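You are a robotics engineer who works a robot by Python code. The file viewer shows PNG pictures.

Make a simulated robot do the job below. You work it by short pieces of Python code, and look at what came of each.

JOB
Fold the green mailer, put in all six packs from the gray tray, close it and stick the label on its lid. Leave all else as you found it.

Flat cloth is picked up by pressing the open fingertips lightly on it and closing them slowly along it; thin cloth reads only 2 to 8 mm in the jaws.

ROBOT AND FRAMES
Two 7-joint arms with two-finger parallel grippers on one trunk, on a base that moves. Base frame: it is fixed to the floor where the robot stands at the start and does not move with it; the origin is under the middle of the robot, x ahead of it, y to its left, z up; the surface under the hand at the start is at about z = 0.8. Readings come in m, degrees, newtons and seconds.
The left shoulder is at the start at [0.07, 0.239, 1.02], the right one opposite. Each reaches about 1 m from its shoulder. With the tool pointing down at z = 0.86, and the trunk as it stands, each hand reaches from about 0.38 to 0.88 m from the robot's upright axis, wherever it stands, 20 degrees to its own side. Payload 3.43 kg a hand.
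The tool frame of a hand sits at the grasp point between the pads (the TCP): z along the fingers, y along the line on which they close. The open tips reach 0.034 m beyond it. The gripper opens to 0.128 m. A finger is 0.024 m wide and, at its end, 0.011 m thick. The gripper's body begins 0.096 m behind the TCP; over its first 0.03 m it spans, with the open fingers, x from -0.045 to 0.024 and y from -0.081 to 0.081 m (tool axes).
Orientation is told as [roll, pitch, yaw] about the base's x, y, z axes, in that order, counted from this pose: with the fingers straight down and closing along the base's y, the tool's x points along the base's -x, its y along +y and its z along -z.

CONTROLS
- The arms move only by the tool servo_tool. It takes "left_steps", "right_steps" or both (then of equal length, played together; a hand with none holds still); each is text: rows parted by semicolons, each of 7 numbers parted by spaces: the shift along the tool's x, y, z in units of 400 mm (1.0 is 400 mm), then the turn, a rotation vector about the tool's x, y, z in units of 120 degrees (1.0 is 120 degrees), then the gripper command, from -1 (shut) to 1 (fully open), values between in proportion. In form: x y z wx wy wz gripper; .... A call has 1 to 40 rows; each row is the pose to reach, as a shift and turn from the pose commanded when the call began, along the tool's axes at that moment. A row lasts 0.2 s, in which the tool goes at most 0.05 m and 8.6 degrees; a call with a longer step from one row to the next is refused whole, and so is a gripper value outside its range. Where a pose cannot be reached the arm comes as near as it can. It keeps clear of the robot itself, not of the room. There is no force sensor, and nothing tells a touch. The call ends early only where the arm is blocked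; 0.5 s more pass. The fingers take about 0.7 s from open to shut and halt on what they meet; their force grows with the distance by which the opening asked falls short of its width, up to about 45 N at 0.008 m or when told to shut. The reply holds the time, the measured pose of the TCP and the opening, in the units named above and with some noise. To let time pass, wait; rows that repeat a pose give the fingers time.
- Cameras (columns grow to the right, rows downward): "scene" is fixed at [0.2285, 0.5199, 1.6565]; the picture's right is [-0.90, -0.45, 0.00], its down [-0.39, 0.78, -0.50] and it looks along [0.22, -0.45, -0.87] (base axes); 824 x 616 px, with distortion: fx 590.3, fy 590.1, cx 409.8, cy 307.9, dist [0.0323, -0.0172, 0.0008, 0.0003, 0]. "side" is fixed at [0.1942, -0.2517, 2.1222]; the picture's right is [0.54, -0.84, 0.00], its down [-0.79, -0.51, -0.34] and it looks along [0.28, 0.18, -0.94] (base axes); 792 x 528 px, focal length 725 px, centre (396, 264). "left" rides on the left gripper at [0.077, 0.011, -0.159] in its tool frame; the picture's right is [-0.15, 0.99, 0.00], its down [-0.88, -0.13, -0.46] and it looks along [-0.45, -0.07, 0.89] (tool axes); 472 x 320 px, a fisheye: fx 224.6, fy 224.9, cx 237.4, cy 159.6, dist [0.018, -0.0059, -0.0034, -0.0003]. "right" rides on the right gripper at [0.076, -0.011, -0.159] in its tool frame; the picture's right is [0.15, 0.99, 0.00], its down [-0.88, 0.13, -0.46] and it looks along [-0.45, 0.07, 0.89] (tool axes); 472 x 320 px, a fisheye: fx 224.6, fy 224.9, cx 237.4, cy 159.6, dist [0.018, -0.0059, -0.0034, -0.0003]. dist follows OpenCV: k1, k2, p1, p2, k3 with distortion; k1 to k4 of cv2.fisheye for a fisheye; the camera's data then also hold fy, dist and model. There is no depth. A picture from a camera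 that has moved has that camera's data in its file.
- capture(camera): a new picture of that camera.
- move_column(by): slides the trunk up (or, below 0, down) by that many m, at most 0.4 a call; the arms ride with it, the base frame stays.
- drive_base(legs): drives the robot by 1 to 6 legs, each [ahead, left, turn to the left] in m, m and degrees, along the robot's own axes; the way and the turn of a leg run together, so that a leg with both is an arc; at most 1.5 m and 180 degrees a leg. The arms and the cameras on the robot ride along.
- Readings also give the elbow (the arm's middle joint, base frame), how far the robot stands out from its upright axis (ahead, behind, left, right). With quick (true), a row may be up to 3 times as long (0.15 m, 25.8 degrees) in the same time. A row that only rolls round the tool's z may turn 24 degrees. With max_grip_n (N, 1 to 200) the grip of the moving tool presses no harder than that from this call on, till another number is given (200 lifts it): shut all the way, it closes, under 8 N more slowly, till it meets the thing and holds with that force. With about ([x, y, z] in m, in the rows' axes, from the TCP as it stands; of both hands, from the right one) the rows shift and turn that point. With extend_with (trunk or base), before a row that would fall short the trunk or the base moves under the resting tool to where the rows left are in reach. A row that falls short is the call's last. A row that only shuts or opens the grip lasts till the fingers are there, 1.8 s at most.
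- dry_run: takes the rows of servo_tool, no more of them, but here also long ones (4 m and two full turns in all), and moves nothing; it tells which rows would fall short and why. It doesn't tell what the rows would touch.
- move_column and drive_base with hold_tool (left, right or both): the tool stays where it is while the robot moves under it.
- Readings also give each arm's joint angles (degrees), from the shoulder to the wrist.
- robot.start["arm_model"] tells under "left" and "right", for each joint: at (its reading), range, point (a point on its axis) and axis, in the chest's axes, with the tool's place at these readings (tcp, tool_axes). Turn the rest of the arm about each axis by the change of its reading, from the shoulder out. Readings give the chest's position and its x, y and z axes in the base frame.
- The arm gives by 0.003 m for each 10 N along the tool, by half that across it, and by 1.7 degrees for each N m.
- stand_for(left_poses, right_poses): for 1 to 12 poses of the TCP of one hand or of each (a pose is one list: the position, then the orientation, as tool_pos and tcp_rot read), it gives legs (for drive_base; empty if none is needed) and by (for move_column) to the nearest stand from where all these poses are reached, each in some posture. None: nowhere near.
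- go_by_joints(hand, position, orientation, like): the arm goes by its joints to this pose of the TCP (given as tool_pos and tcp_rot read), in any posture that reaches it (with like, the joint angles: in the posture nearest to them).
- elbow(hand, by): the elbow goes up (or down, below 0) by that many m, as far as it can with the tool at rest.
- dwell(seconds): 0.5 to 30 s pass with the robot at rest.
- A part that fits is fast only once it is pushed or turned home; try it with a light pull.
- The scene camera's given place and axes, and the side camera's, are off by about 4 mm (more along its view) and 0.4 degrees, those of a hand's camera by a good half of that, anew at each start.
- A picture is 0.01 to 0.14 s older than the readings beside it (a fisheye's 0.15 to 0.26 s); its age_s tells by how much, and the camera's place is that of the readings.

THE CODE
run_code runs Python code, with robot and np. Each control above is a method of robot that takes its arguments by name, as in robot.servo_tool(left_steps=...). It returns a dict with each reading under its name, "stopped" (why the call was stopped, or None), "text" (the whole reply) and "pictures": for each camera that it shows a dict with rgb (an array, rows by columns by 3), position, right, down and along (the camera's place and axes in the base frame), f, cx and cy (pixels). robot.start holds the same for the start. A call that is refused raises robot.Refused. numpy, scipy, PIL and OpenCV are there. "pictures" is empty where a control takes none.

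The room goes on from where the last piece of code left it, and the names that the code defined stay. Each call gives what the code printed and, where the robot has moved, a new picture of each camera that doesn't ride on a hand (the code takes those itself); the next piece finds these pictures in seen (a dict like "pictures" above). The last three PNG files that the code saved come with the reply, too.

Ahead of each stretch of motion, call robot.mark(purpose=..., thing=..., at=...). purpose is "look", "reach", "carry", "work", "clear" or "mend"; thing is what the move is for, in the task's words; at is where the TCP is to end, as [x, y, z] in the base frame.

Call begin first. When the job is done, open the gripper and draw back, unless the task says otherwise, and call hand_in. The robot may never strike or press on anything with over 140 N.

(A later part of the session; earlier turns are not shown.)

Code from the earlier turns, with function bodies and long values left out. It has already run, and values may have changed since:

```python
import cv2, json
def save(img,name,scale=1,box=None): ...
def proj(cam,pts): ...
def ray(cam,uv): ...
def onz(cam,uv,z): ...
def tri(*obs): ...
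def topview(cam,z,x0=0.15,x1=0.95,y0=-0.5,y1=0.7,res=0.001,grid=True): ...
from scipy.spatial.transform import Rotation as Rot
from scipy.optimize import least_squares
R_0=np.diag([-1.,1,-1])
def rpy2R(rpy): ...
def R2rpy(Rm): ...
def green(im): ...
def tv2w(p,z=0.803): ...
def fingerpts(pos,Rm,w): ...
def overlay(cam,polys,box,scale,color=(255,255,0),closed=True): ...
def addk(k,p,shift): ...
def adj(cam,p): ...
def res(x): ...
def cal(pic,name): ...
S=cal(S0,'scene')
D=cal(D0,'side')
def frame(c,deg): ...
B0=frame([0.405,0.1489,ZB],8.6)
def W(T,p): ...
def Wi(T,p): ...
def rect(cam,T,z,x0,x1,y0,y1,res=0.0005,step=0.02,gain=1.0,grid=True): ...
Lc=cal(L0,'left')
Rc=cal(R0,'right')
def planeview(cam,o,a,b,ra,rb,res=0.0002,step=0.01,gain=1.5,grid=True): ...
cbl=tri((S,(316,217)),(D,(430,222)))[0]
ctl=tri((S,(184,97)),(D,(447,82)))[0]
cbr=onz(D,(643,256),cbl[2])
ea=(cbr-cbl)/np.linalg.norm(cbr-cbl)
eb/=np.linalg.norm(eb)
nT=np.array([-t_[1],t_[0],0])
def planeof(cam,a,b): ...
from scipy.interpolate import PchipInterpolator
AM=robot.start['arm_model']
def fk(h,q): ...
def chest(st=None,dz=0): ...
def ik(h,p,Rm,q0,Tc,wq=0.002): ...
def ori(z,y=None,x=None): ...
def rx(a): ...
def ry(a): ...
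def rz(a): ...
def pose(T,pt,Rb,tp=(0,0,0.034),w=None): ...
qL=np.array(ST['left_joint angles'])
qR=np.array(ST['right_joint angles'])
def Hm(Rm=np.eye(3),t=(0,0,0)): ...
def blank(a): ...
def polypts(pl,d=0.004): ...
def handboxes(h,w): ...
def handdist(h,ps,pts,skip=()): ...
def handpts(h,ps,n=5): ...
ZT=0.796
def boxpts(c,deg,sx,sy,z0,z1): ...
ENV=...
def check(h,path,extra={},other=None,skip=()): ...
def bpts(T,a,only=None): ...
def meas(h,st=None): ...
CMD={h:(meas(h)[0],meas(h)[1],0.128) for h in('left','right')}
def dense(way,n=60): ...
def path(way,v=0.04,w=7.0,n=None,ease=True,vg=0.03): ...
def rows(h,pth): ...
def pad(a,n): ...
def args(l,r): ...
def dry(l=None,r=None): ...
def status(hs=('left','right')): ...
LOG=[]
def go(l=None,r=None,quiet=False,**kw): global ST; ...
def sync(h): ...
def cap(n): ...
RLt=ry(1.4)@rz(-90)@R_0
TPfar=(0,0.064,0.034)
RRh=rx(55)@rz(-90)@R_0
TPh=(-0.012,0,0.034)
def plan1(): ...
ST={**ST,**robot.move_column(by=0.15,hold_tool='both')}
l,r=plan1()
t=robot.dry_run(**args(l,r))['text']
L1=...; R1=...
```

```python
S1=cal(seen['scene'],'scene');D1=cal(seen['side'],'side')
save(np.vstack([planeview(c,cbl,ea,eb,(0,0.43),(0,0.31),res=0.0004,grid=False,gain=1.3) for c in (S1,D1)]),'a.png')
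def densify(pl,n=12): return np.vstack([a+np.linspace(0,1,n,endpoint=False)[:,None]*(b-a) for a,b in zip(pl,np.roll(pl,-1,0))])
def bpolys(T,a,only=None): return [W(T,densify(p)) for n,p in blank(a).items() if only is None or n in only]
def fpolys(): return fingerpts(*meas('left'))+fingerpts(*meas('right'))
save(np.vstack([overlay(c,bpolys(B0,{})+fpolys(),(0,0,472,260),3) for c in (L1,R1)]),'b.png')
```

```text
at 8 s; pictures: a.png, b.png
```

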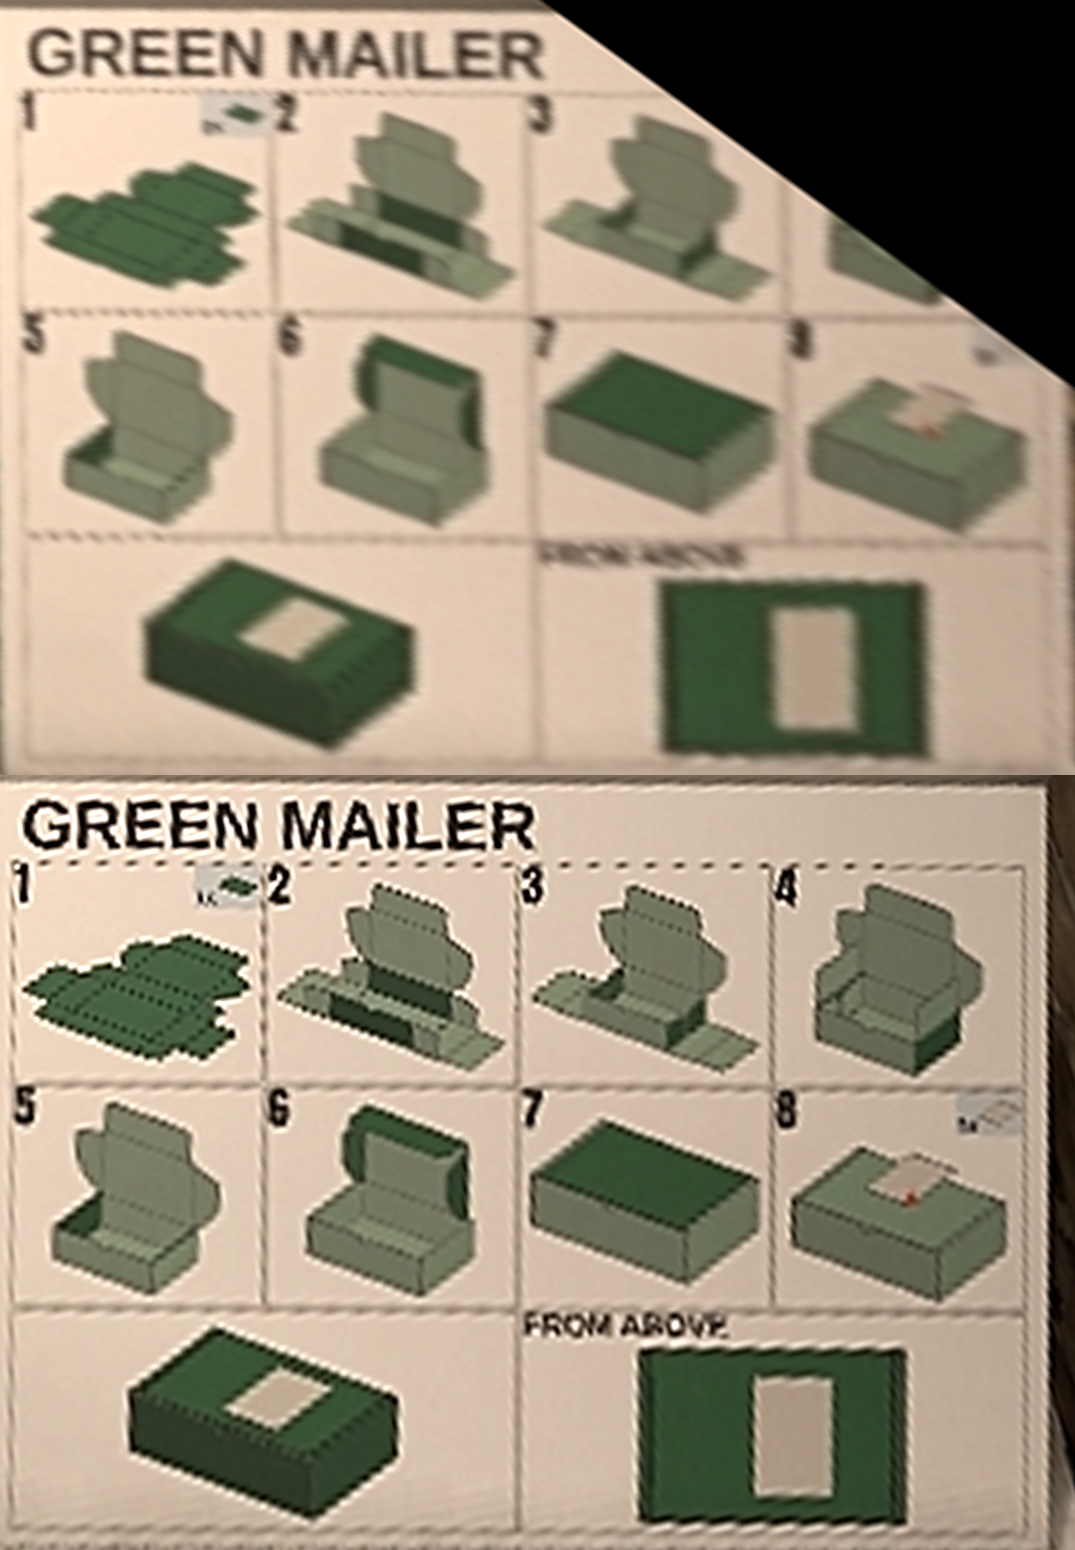

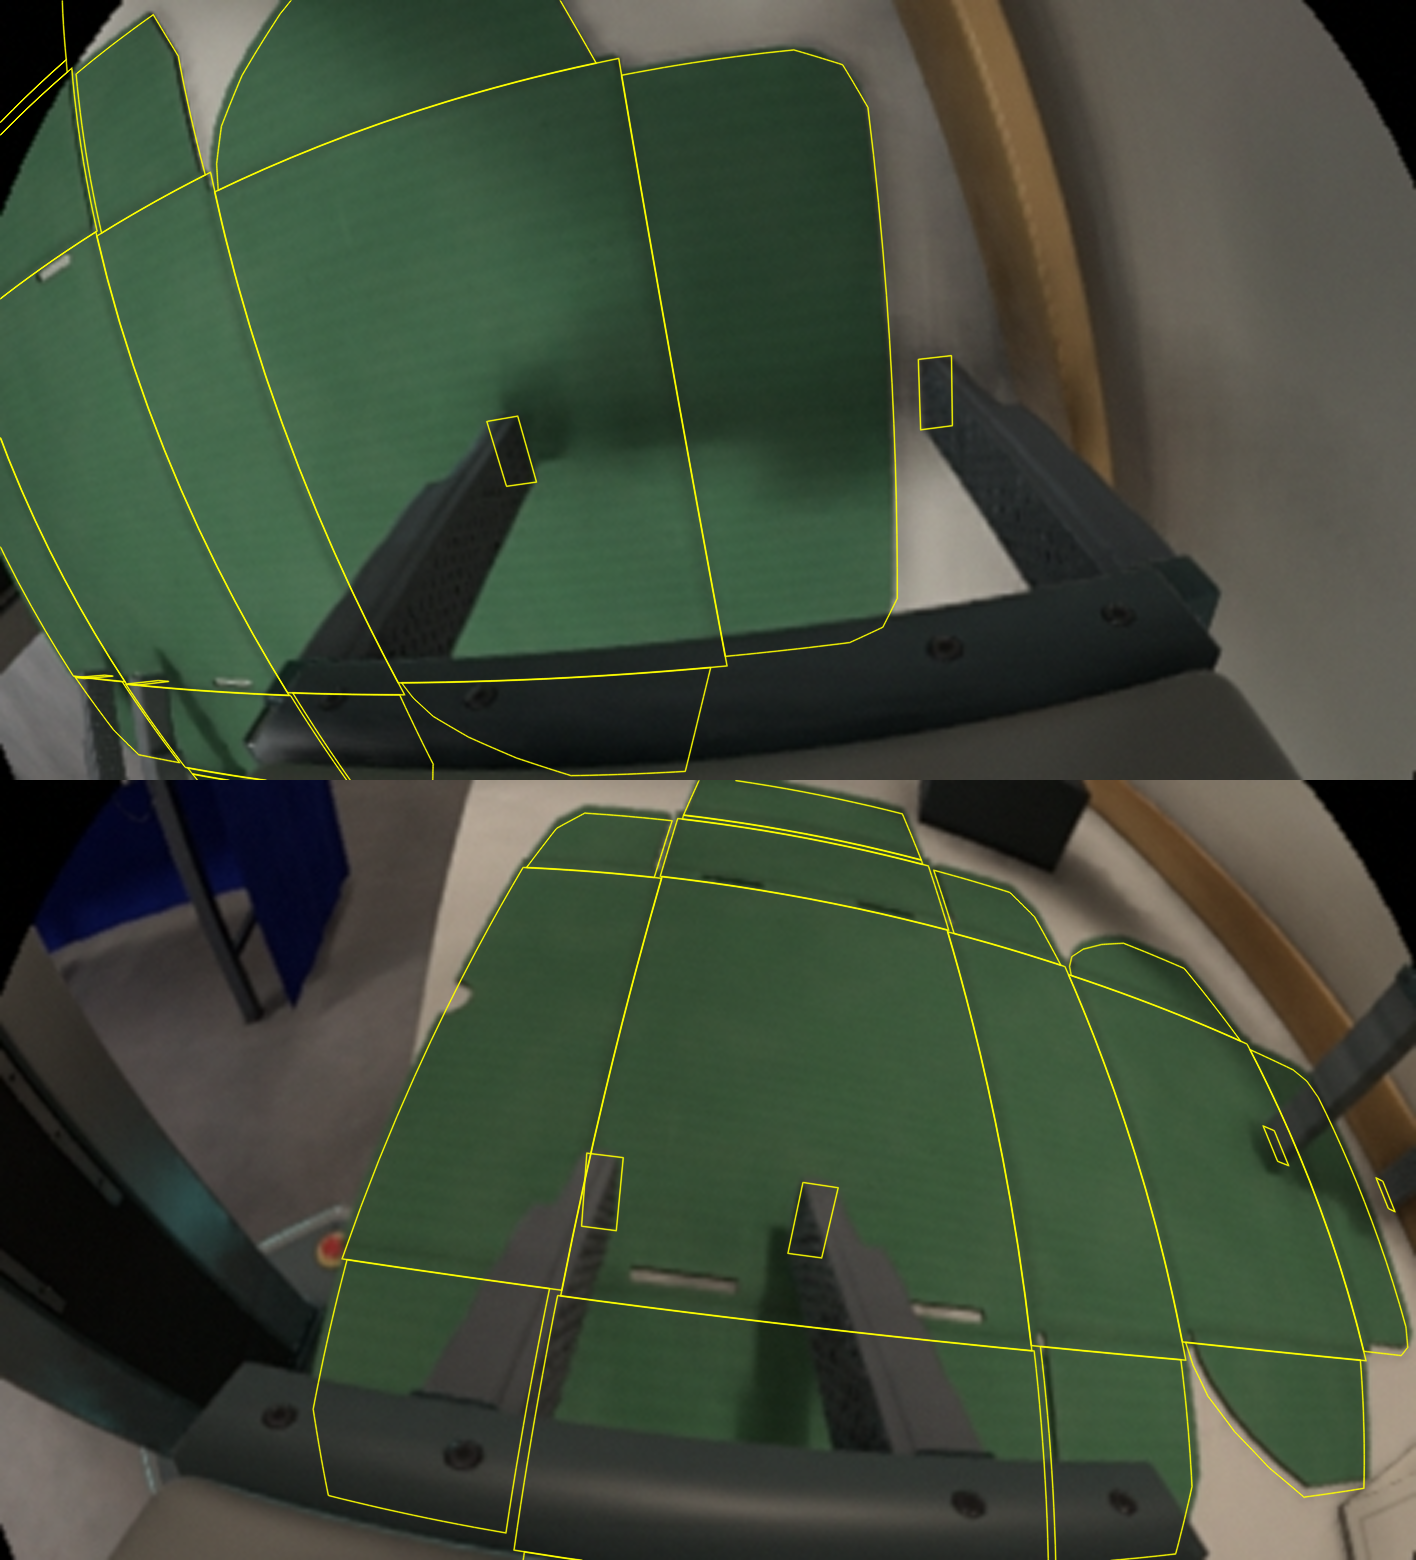

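```python
sync('left');sync('right')
def tp(h,T,p,src='meas'):
    m=meas(h) if src=='meas' else CMD[h];return np.round(Wi(T,m[0]+m[1]@np.array(p,float))*1000,1)
l=path([CMD['left'],pose(B0,(0.3965,0,-0.003),RLt,TPfar,0.128)],n=3)
r=path([CMD['right'],pose(B0,(-0.0375,-0.107,0.006),RRh,TPh,0.054)],n=3)
robot.mark(purpose='reach',thing='green mailer (lid edge)',at=list(map(float,l[-1][0])))
go(l,r);print(tp('left',B0,TPfar),tp('left',B0,(0,-0.064,0.034)),tp('right',B0,TPh));print(ST['text'])
L1=cap('left');R1=cap('right');save(np.vstack([overlay(L1,[],(250,90,370,170),8),overlay(R1,[],(352,100,472,180),8)]),'a.png')
```

```text
left pos [0.7366 0.1988 0.8354] err mm(box) [ 2.  -0.2  5.1] rot err [ 0.  -0.3  0.2] w 0.1279 q [ 81.  26. -89.  67.  85. -85. -40.] elb [0.466, 0.395, 1.1133]
right pos [0.3859 0.0168 0.8332] err mm(box) [-1.1  0.2  0.1] rot err [ 0.1  -0.11  0.64] w 0.0541 q [  43.   41.  -69.  128. -102.   50.  -28.] elb [0.3149, -0.4944, 0.926]
t 8.8 chest [0.0043, 0.0001, 1.1696]
[398.7  -0.    2.4] [270.7  -0.5   4.9] [ -38.8 -106.7    6.2]
t: 8.8
left_tool_pos: [0.7366, 0.1988, 0.8354]
left_tcp_rot: [-1.1, 0.0, -81.2]
left_grip_width: 0.1279
left_joint angles: [81.4, 25.9, -89.3, 67.1, 84.9, -84.8, -39.9]
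left_elbow: [0.466, 0.395, 1.1133]
right_tool_pos: [0.3859, 0.0168, 0.8332]
right_tcp_rot: [0.2, 55.1, -80.6]
right_grip_width: 0.0541
right_joint angles: [43.3, 40.6, -69.2, 128.0, -101.7, 49.7, -28.3]
right_elbow: [0.3149, -0.4944, 0.926]
left joints allow a turn about the tool's z of: [130.0, -210.0]
right joints allow a turn about the tool's z of: [210.0, -150.0]
trunk travel left (down, up): [-0.65, 0.29]
robot x, y, heading: [0.0014, -0.0029, -0.0]
stands out: [0.82, 0.299, 0.471, 0.574]
chest position: [0.0043, 0.0001, 1.1696]
chest axes: [[1.0, 0.0, -0.0032], [0.0, 1.0, 0.0004], [0.0032, -0.0004, 1.0]]
at 9 s; pictures: scene, side, a.png
```

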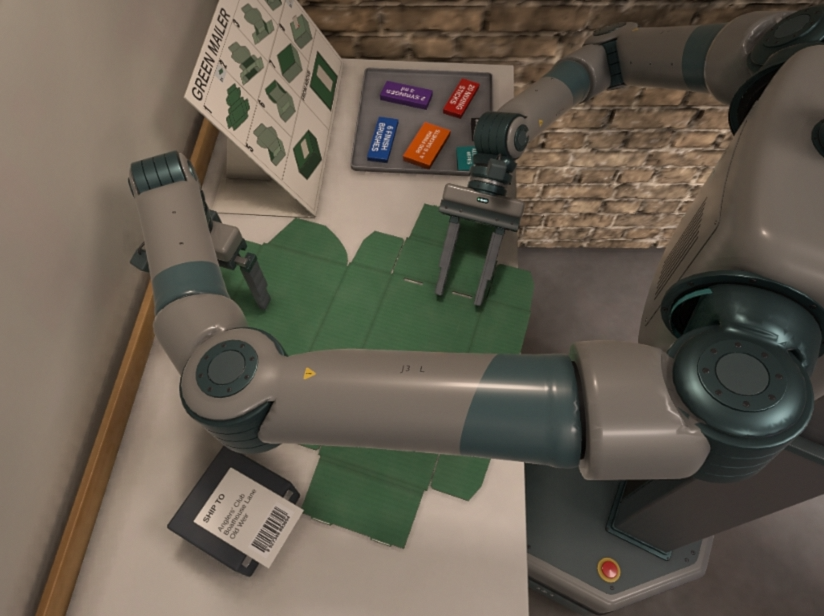

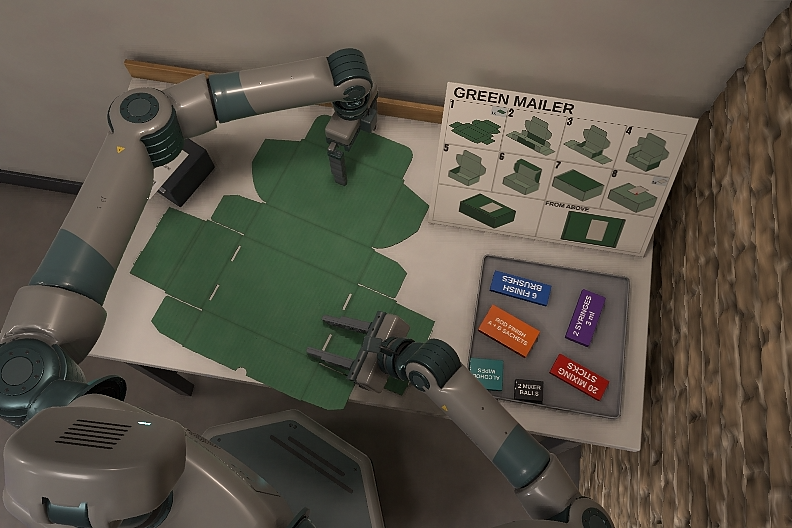

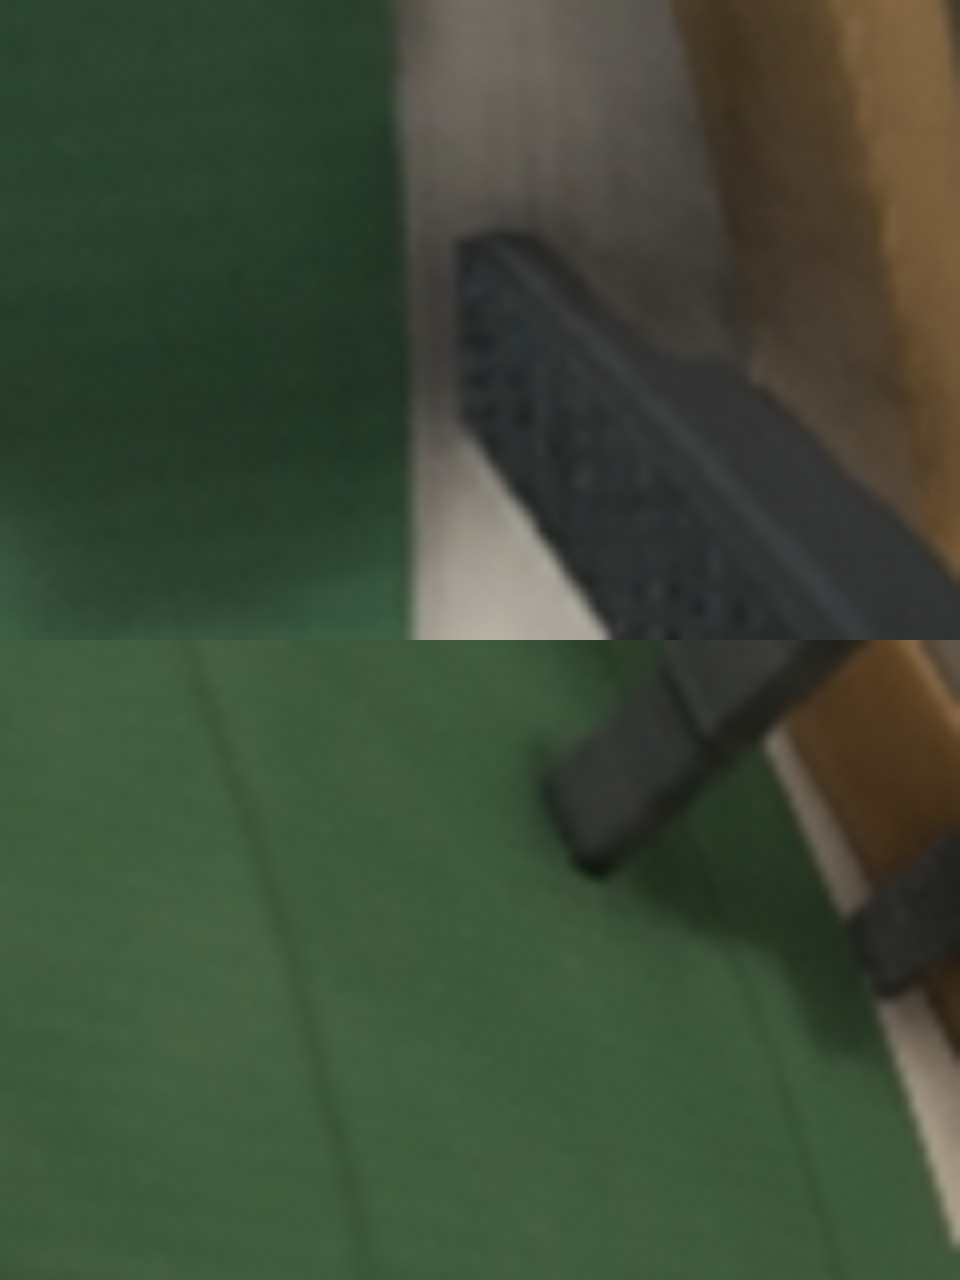

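```python
ZT=0.8001;ZB=0.8018;B0[2,3]=ZB
l=[pose(B0,(0.3965,0,-0.0035),RLt,TPfar,0.128),pose(B0,(0.393,0,-0.0032),RLt,TPfar,0.128),pose(B0,(0.3885,0,-0.0032),RLt,TPfar,0.128)]
robot.mark(purpose='reach',thing='green mailer (lid edge)',at=list(map(float,l[-1][0])))
go(l);print(tp('left',B0,TPfar),tp('left',B0,(0,-0.064,0.034)),tp('right',B0,TPh))
L2=cap('left');R2=cap('right');save(np.vstack([overlay(L2,[],(250,90,370,170),8),overlay(R2,[],(352,100,472,180),8)]),'a.png')
save(np.vstack([overlay(R1,[],(180,120,400,200),5),overlay(R2,[],(180,120,400,200),5)]),'b.png')
```

```text
left pos [0.7287 0.1986 0.8358] err mm(box) [2.1 0.7 1.6] rot err [ 0.  -0.3  0.2] w 0.1279 q [ 81.  27. -89.  70.  85. -85. -38.] elb [0.4619, 0.4028, 1.1111]
right pos [0.3868 0.0159 0.8343] err mm(box) [-0.4 -0.8  1.2] rot err [ 0.1  -0.17  0.55] w 0.0541 q [  43.   41.  -69.  128. -102.   50.  -28.] elb [0.3149, -0.4944, 0.926]
t 9.9 chest [0.0047, 0.0003, 1.1695]
[390.8   1.   -1.2] [262.9   0.5   1.2] [ -38.  -107.8    3.2]
at 10 s; pictures: scene, side, a.png, b.png
```

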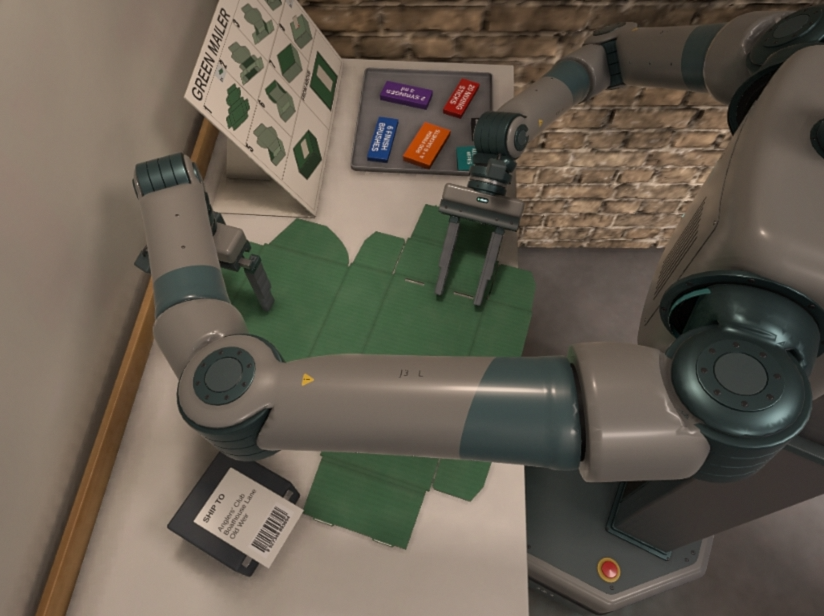

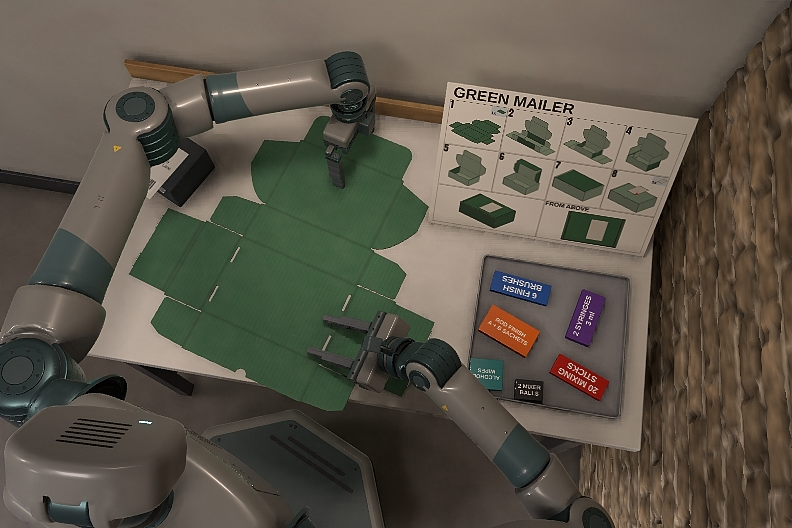

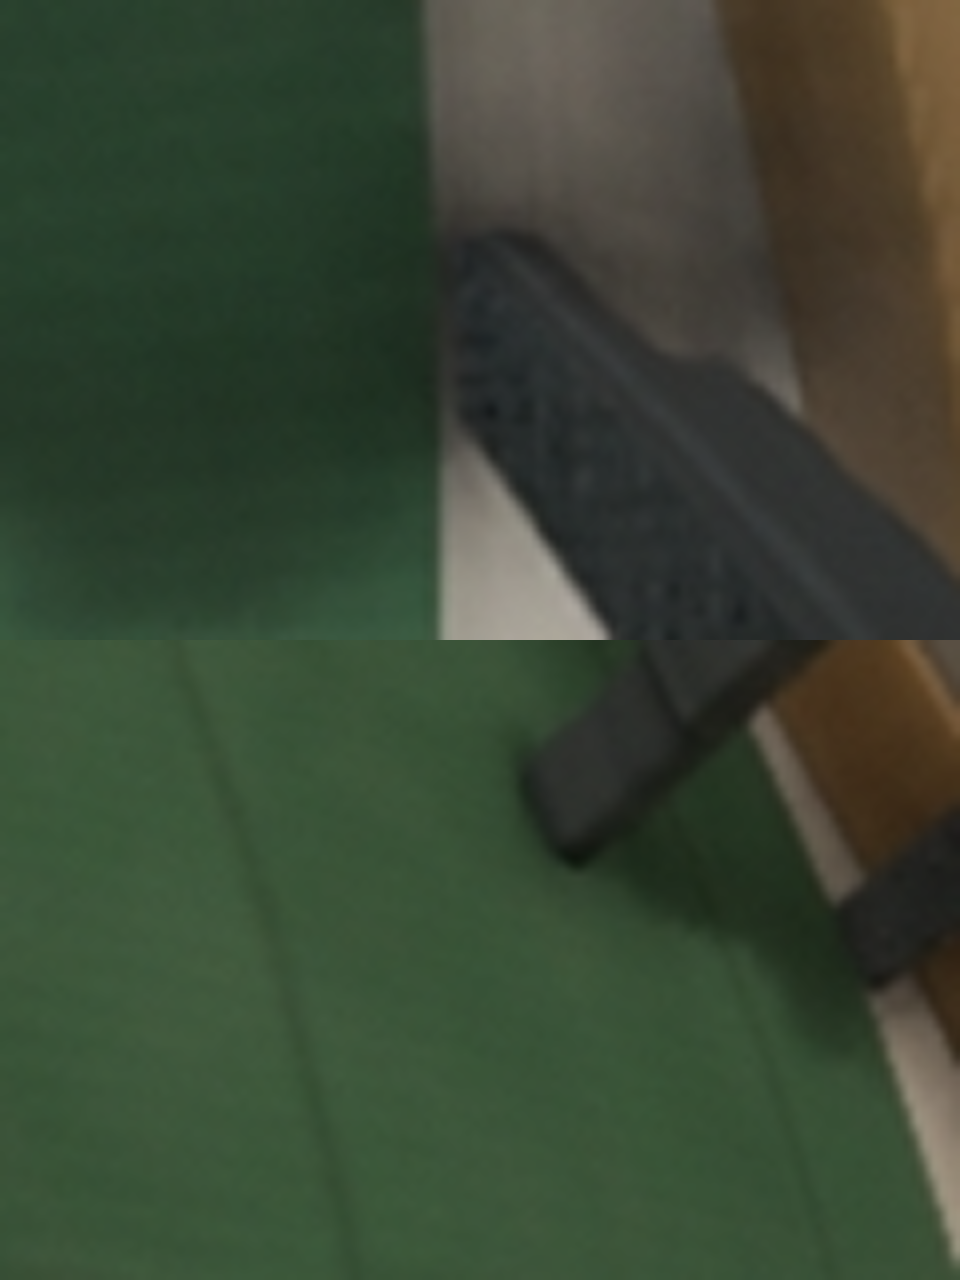

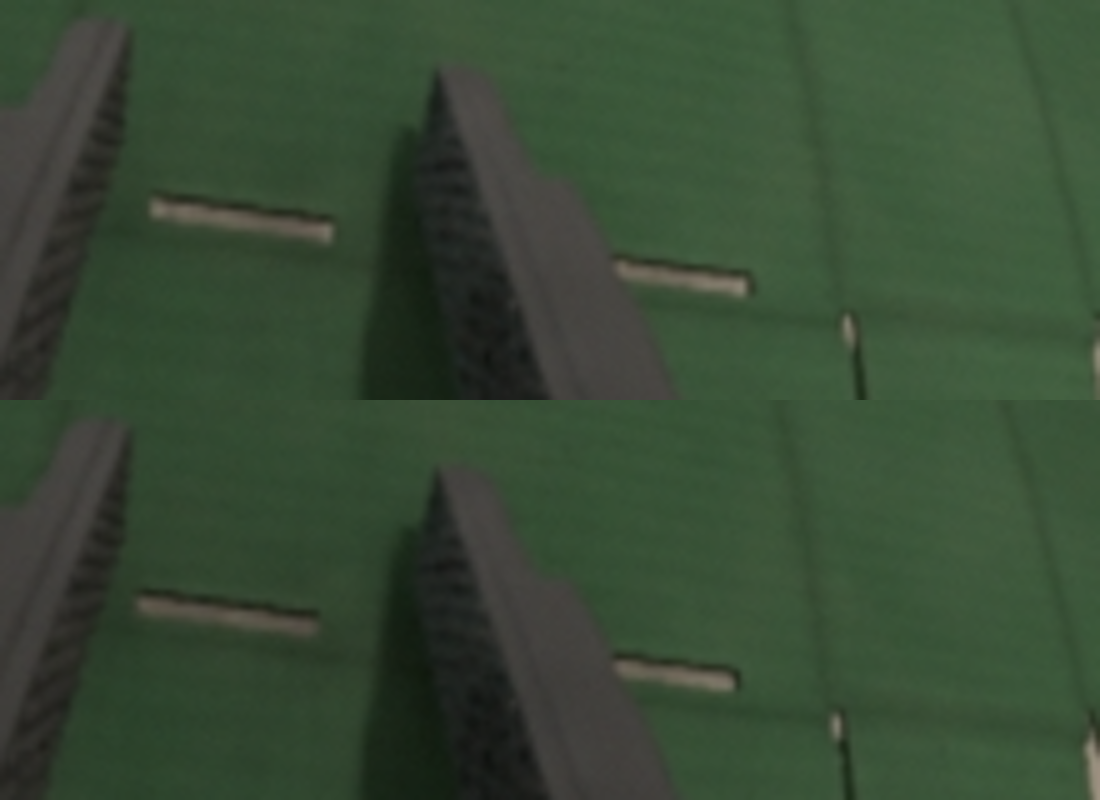

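```python
L3=cap('left');R3=cap('right');print(L2['age_s'],L3['age_s'],L2['position'],L3['position'],R2['position'],R3['position'])
def enh(im,g=3): return np.clip(im.astype(float)*g,0,255).astype(np.uint8)
save(np.vstack([np.hstack([enh(overlay(c,[],(290,105,340,155),12),2.5),enh(overlay(c,[],(150,125,200,175),12),2.5)]) for c in (L1,L3)]),'a.png')
```

```text
0.202 0.202 [0.7293 0.2781 0.9978] [0.7293 0.2781 0.9978] [ 0.3901 -0.068   0.9861] [ 0.3901 -0.068   0.9861]
at 10 s; pictures: a.png
```

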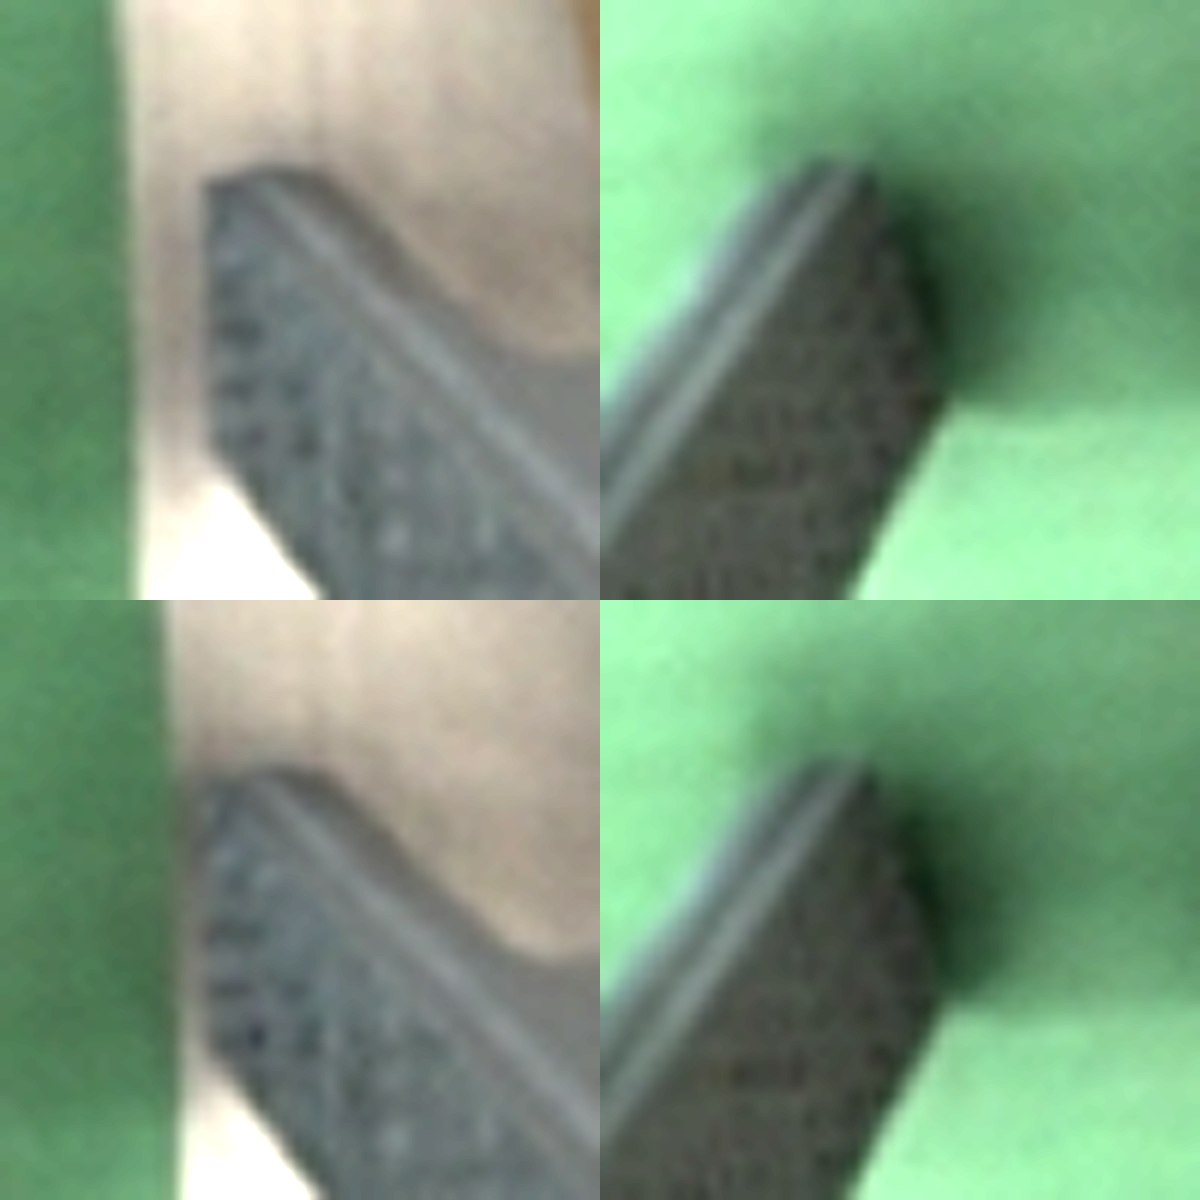

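```python
RLt=ry(2.1)@rz(-90)@R_0
l=[pose(B0,(0.3875,0,-0.0028),RLt,TPfar,0.128),pose(B0,(0.385,0,-0.0028),RLt,TPfar,0.128),pose(B0,(0.383,0,-0.0028),RLt,TPfar,0.128)]
l=pad(l,5)
r=[CMD['right']]*3+[pose(B0,(-0.0375,-0.107,0.000),RRh,TPh,0.054),pose(B0,(-0.0375,-0.107,-0.0035),RRh,TPh,0.054)]
robot.mark(purpose='work',thing='green mailer (pin the base, engage the lid edge)',at=list(map(float,l[-1][0])))
go(l,r);print(tp('left',B0,TPfar),tp('left',B0,(0,-0.064,0.034)),tp('right',B0,TPh))
L4=cap('left');R4=cap('right')
save(np.hstack([enh(overlay(L4,[],(290,105,340,155),12),2.5),enh(overlay(L4,[],(150,125,200,175),12),2.5)]),'a.png')
save(np.vstack([overlay(R2,[],(180,120,400,200),5),overlay(R4,[],(180,120,400,200),5)]),'b.png')
```

```text
left pos [0.7242 0.1973 0.836 ] err mm(box) [2.6 0.1 0.7] rot err [-0.2 -0.6  0.2] w 0.128 q [ 81.  27. -89.  71.  85. -85. -38.] elb [0.4597, 0.4075, 1.1087]
right pos [0.3861 0.0157 0.8311] err mm(box) [-1.1 -0.9  3.5] rot err [ 0.3  -0.11  0.64] w 0.0541 q [  43.   41.  -69.  128. -101.   49.  -29.] elb [0.3138, -0.4983, 0.9262]
t 11.1 chest [0.0046, 0.0002, 1.1698]
[385.9   0.2  -1.5] [258.   -0.2   1.9] [ -38.8 -107.8    0.1]
at 11 s; pictures: scene, side, a.png, b.png
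```

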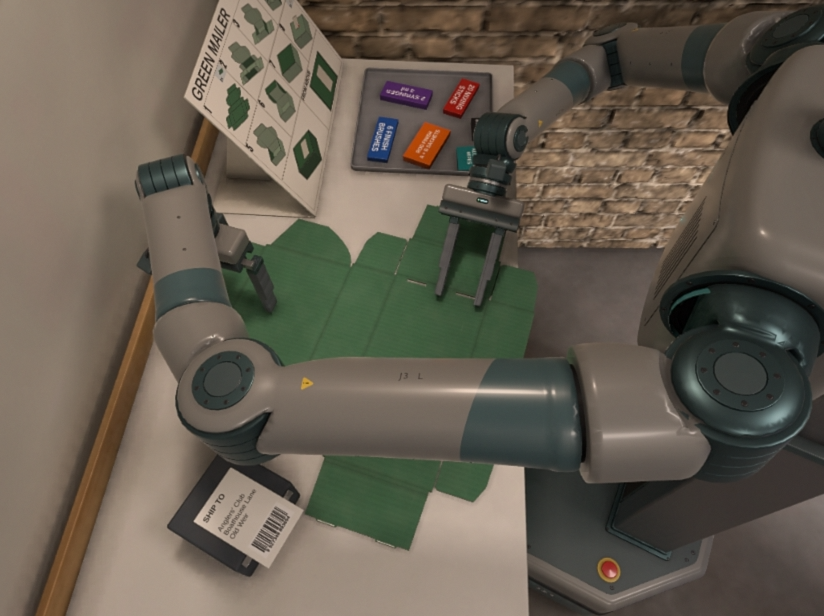

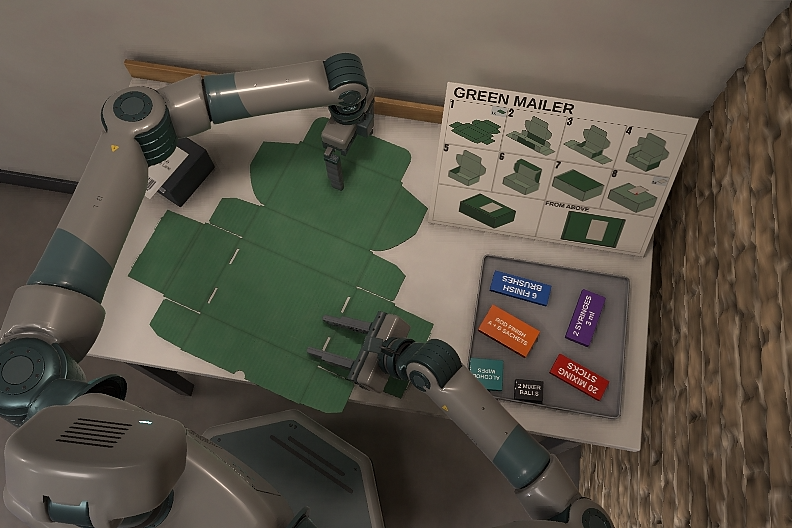

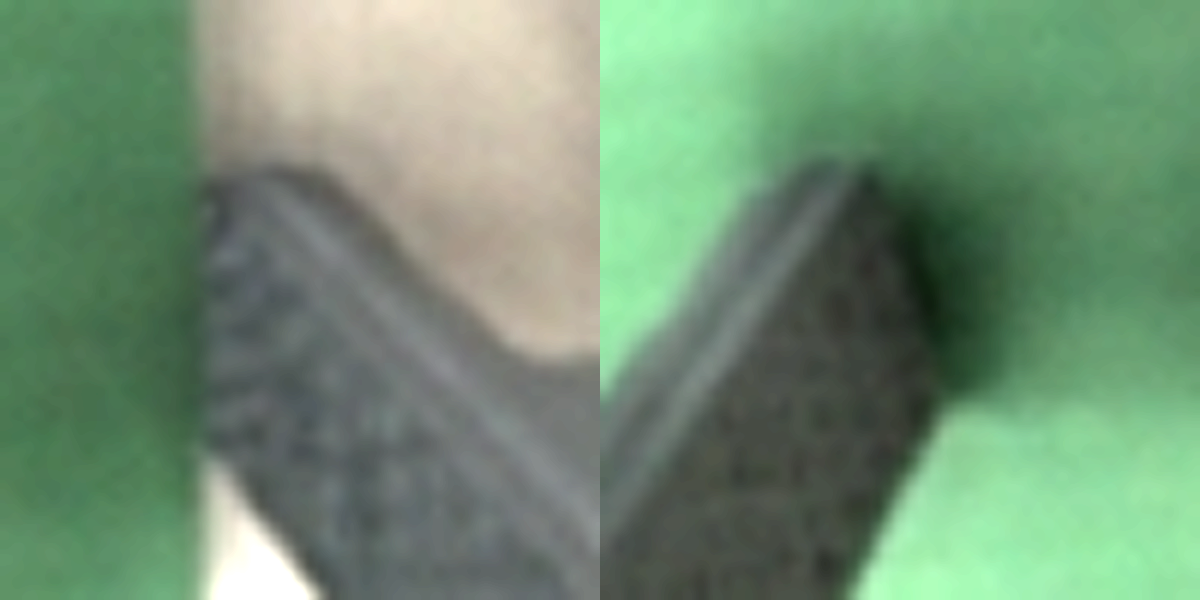

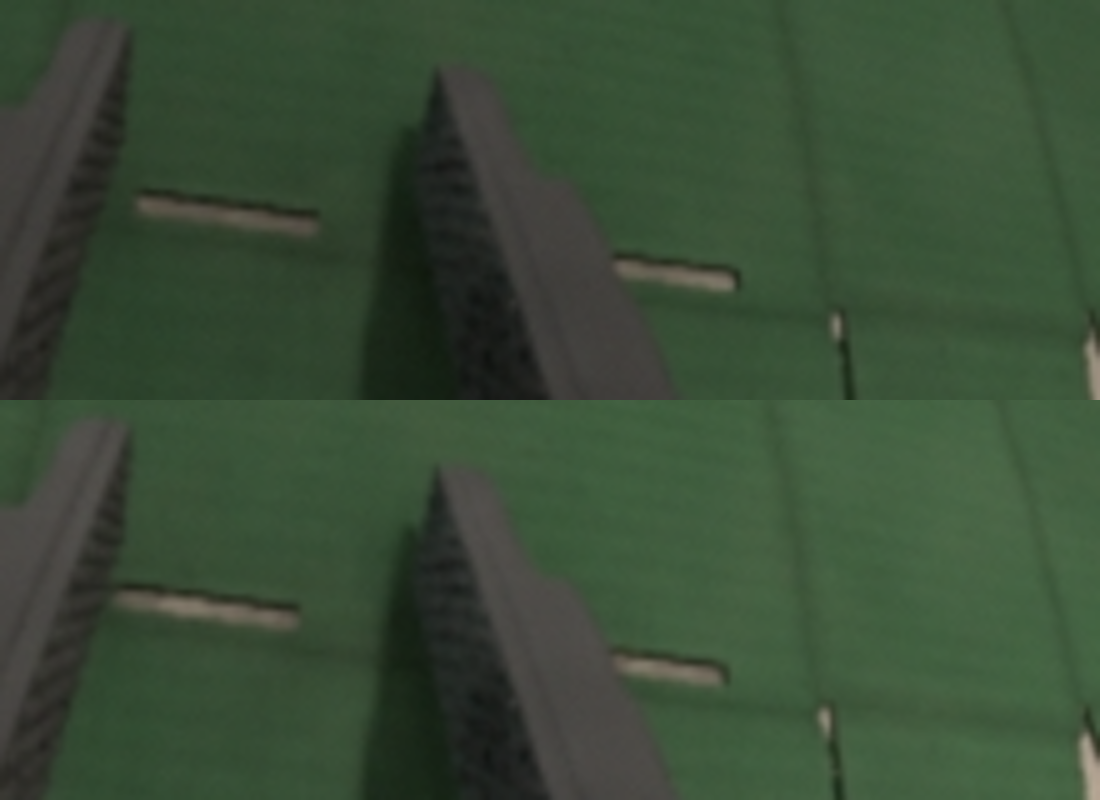

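```python
xt=0.383-0.072
def tk(th,a,pre=0.0028): 
    t=np.radians(th);return pose(B0,(xt+0.072*np.cos(t)-pre,0,0.072*np.sin(t)+a-0.0022),RLt,TPfar,0.128)
l=[tk(0,0),tk(3,0.001),tk(8,0.003),tk(15,0.005),tk(24,0.007),tk(34,0.008),tk(44,0.008),tk(52,0.008)]
robot.mark(purpose='work',thing='green mailer (raise the tuck flap)',at=list(map(float,l[-1][0])))
go(l);print(tp('left',B0,TPfar),tp('right',B0,TPh))
L5=cap('left');R5=cap('right');save(np.vstack([L5['rgb'],R5['rgb']]),'a.png',2)
```

```text
left pos [0.6929 0.1929 0.9   ] err mm(box) [ 1.4  0.5 -0.7] rot err [-0.3 -0.3 -0.2] w 0.128 q [ 86.  31. -88.  81.  88. -90. -32.] elb [0.4543, 0.4308, 1.1436]
right pos [0.3858 0.0173 0.8313] err mm(box) [-1.2  0.7  3.7] rot err [ 0.7  -0.11  0.44] w 0.0541 q [  43.   41.  -69.  128. -101.   49.  -29.] elb [0.3155, -0.4959, 0.9275]
t 13.3 chest [0.0023, -0.0007, 1.1666]
[354.1   0.   62.2] [ -38.8 -105.9    0.4]
at 13 s; pictures: scene, side, a.png
```

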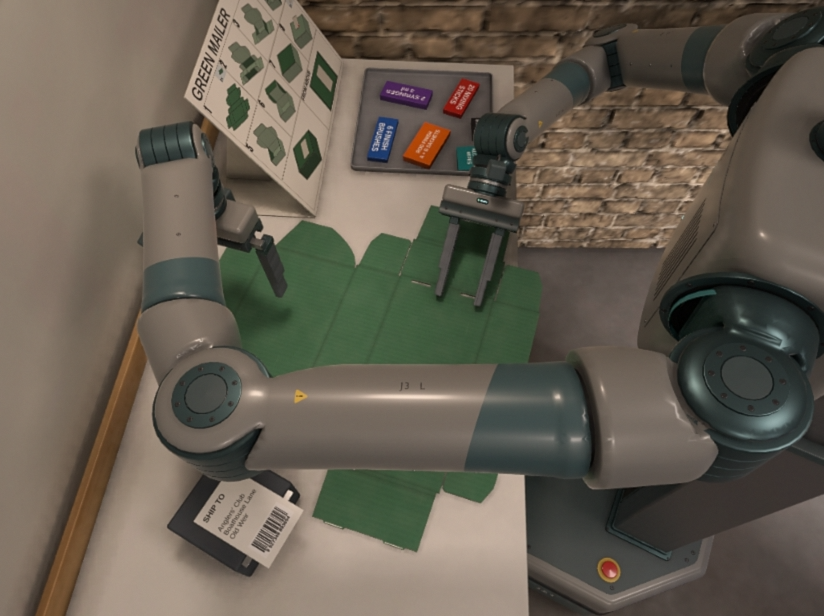

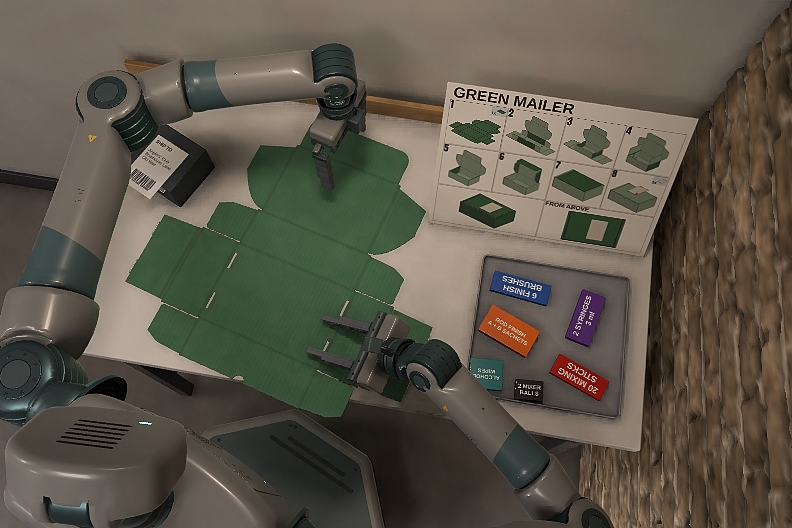

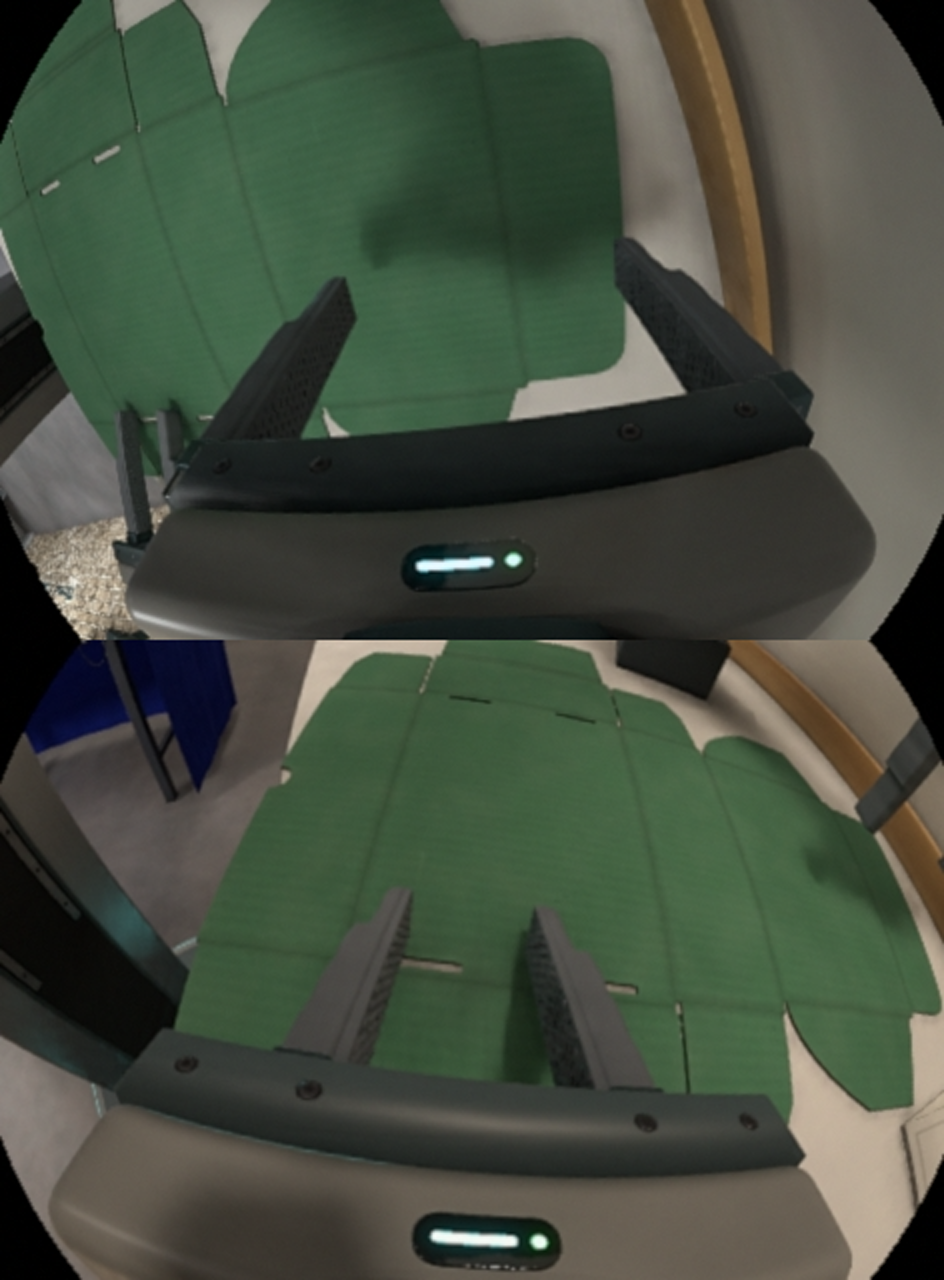

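```python
from scipy.ndimage import map_coordinates
S5=cal(seen['scene'],'scene');D5=cal(seen['side'],'side')
def gimg(cam):
    f=cv2.GaussianBlur(cam['rgb'].astype(np.float32),(0,0),0.6);return (f[...,1]-f[...,0])/(f[...,1]+f[...,0]+12),f[...,0]
def edgesamples(a,only=None,d=0.008):
    out=[]
    for n,pl in blank(a).items():
        if only and n not in only: continue
        for i in range(len(pl)): 
            out+=[(n,i,t) for t in (np.arange(0.5,m)/m for m in [max(1,int(np.linalg.norm(pl[i]-pl[(i+1)%len(pl)])/d))]).__next__()]
    return out
def evalS(T,a,sm):
    b=blank(a);A=np.array([b[n][i] for n,i,t in sm]);Bq=np.array([b[n][(i+1)%len(b[n])] for n,i,t in sm]);t=np.array([s[2] for s in sm])[:,None]
    cen={n:b[n].mean(0) for n in b};C=np.array([cen[s[0]] for s in sm])
    return W(T,A+t*(Bq-A)),W(T,Bq)-W(T,A),W(T,C)
def match(cam,P_,dirs,C,rad=5,minR=25):
    g,Rr=gimg(cam);uv=proj(cam,P_);tg=proj(cam,P_+dirs*0.01)-uv;tg/=np.linalg.norm(tg,axis=1)[:,None]+1e-12;nn=np.stack([-tg[:,1],tg[:,0]],1)
    nn*=np.sign(((uv-proj(cam,P_+(C-P_)*0.05))*nn).sum(1))[:,None]
    s=np.arange(-rad-2.5,rad+2.51,0.25);pts=uv[:,None]+s[None,:,None]*nn[:,None]
    Gs=map_coordinates(g,[pts[...,1],pts[...,0]],order=1,cval=np.nan);Rs=map_coordinates(Rr,[pts[...,1],pts[...,0]],order=1,cval=np.nan)
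    front=(P_-cam['position'])@cam['along']>0.03
    idx=[];tgt=[]
    for i in range(len(uv)):
        if not front[i] or np.isnan(Gs[i]).any(): continue
        k=np.arange(10,len(s)-10);ok=(Gs[i][k-10]>0.13)&(Gs[i][k+10]<0.03)&(Rs[i][k+10]-Rs[i][k-10]>minR)
        if not ok.any(): continue
        gr=(Rs[i][k+2]-Rs[i][k-2])*ok;j=k[np.argmax(gr)]
        if j<=10 or j>=len(s)-11: continue
        idx.append(i);tgt.append(pts[i,j])
    return np.array(idx,int),np.array(tgt).reshape(-1,2),nn[idx] if idx else np.zeros((0,2))
def Tpar(T): return np.array([T[0,3],T[1,3],np.degrees(np.arctan2(T[1,0],T[0,0]))])
def fit(cs,T,a,free=(),only=None,movebox=True,rads=(10,6,3,2),minR=25,show=True):
    a=dict(a);x=np.r_[Tpar(T),[a.get(k,0.) for k in free]];sm=edgesamples(a,only);x00=x.copy()
    def un(x): return frame([x[0],x[1],ZB-0.0005],x[2]),{**a,**dict(zip(free,x[3:]))}
    for rad in rads:
        Pp=evalS(*un(x),sm);ms=[match(c,*Pp,rad=rad,minR=minR) for c in cs]
        def f(x):
            Pq=evalS(*un(x),sm)[0];r=[((proj(c,Pq[m[0]])-m[1])*m[2]).sum(1) for c,m in zip(cs,ms) if len(m[0])]
            return np.concatenate(r+[(x[:3]-x00[:3])*np.array([1000,1000,3])*(0.01 if movebox else 100),(x[3:]-x00[3:])*0.02])
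        s=least_squares(f,x,loss='cauchy',f_scale=max(rad/3,0.6),x_scale=np.r_[.001,.001,.3,np.ones(len(free))]);x=s.x
    T2,a2=un(x);T2[2,3]=ZB
    if show: print('fit',x[:3],{k:round(float(a2[k]),1) for k in free},'n',[len(m[0]) for m in ms],'med',round(float(np.median(np.abs(s.fun))),2))
    return T2,a2
for nm,c in (('S0',S),('D0',D),('S1',S1),('D1',D1),('L0',Lc),('R0',Rc),('L1',L1),('R1',R1),('S5',S5),('D5',D5),('L5',L5),('R5',R5)):
    print(nm,end=' ');fit([c],B0 if nm[1]!='5' else frame([0.387,0.146,ZB],10),{})
B1,a1=fit([S5,D5,L5,R5],frame([0.387,0.146,ZB],10),{},free=('tuck','lid','back'))
save(np.vstack([overlay(c,bpolys(B1,{}),(0,0,472,260),3) for c in (L5,R5)]),'b.png')
```

```text
S0 fit [0.4041 0.1503 8.5707] {} n [220] med 0.44
D0 fit [0.4043 0.1484 8.521 ] {} n [280] med 0.25
S1 fit [0.4043 0.1504 8.549 ] {} n [135] med 0.29
D1 fit [0.4044 0.1482 8.5346] {} n [245] med 0.26
L0 fit [0.4044 0.1511 8.6286] {} n [155] med 0.29
R0 fit [0.4052 0.147  8.6984] {} n [110] med 0.25
L1 fit [0.4051 0.1525 8.1663] {} n [63] med 0.4
R1 fit [0.4047 0.1492 8.6976] {} n [163] med 0.27
S5 fit [0.3893 0.1471 9.0904] {} n [132] med 0.45
D5 fit [0.3895 0.1451 9.0962] {} n [242] med 0.26
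L5 fit [0.3898 0.1481 8.9182] {} n [93] med 0.45
R5 fit [0.3887 0.1479 9.1453] {} n [174] med 0.25
fit [0.3894 0.1464 9.1357] {'tuck': 0.6, 'lid': 0.0, 'back': -0.1} n [130, 231, 94, 169] med 0.48
at 13 s; pictures: b.png
```

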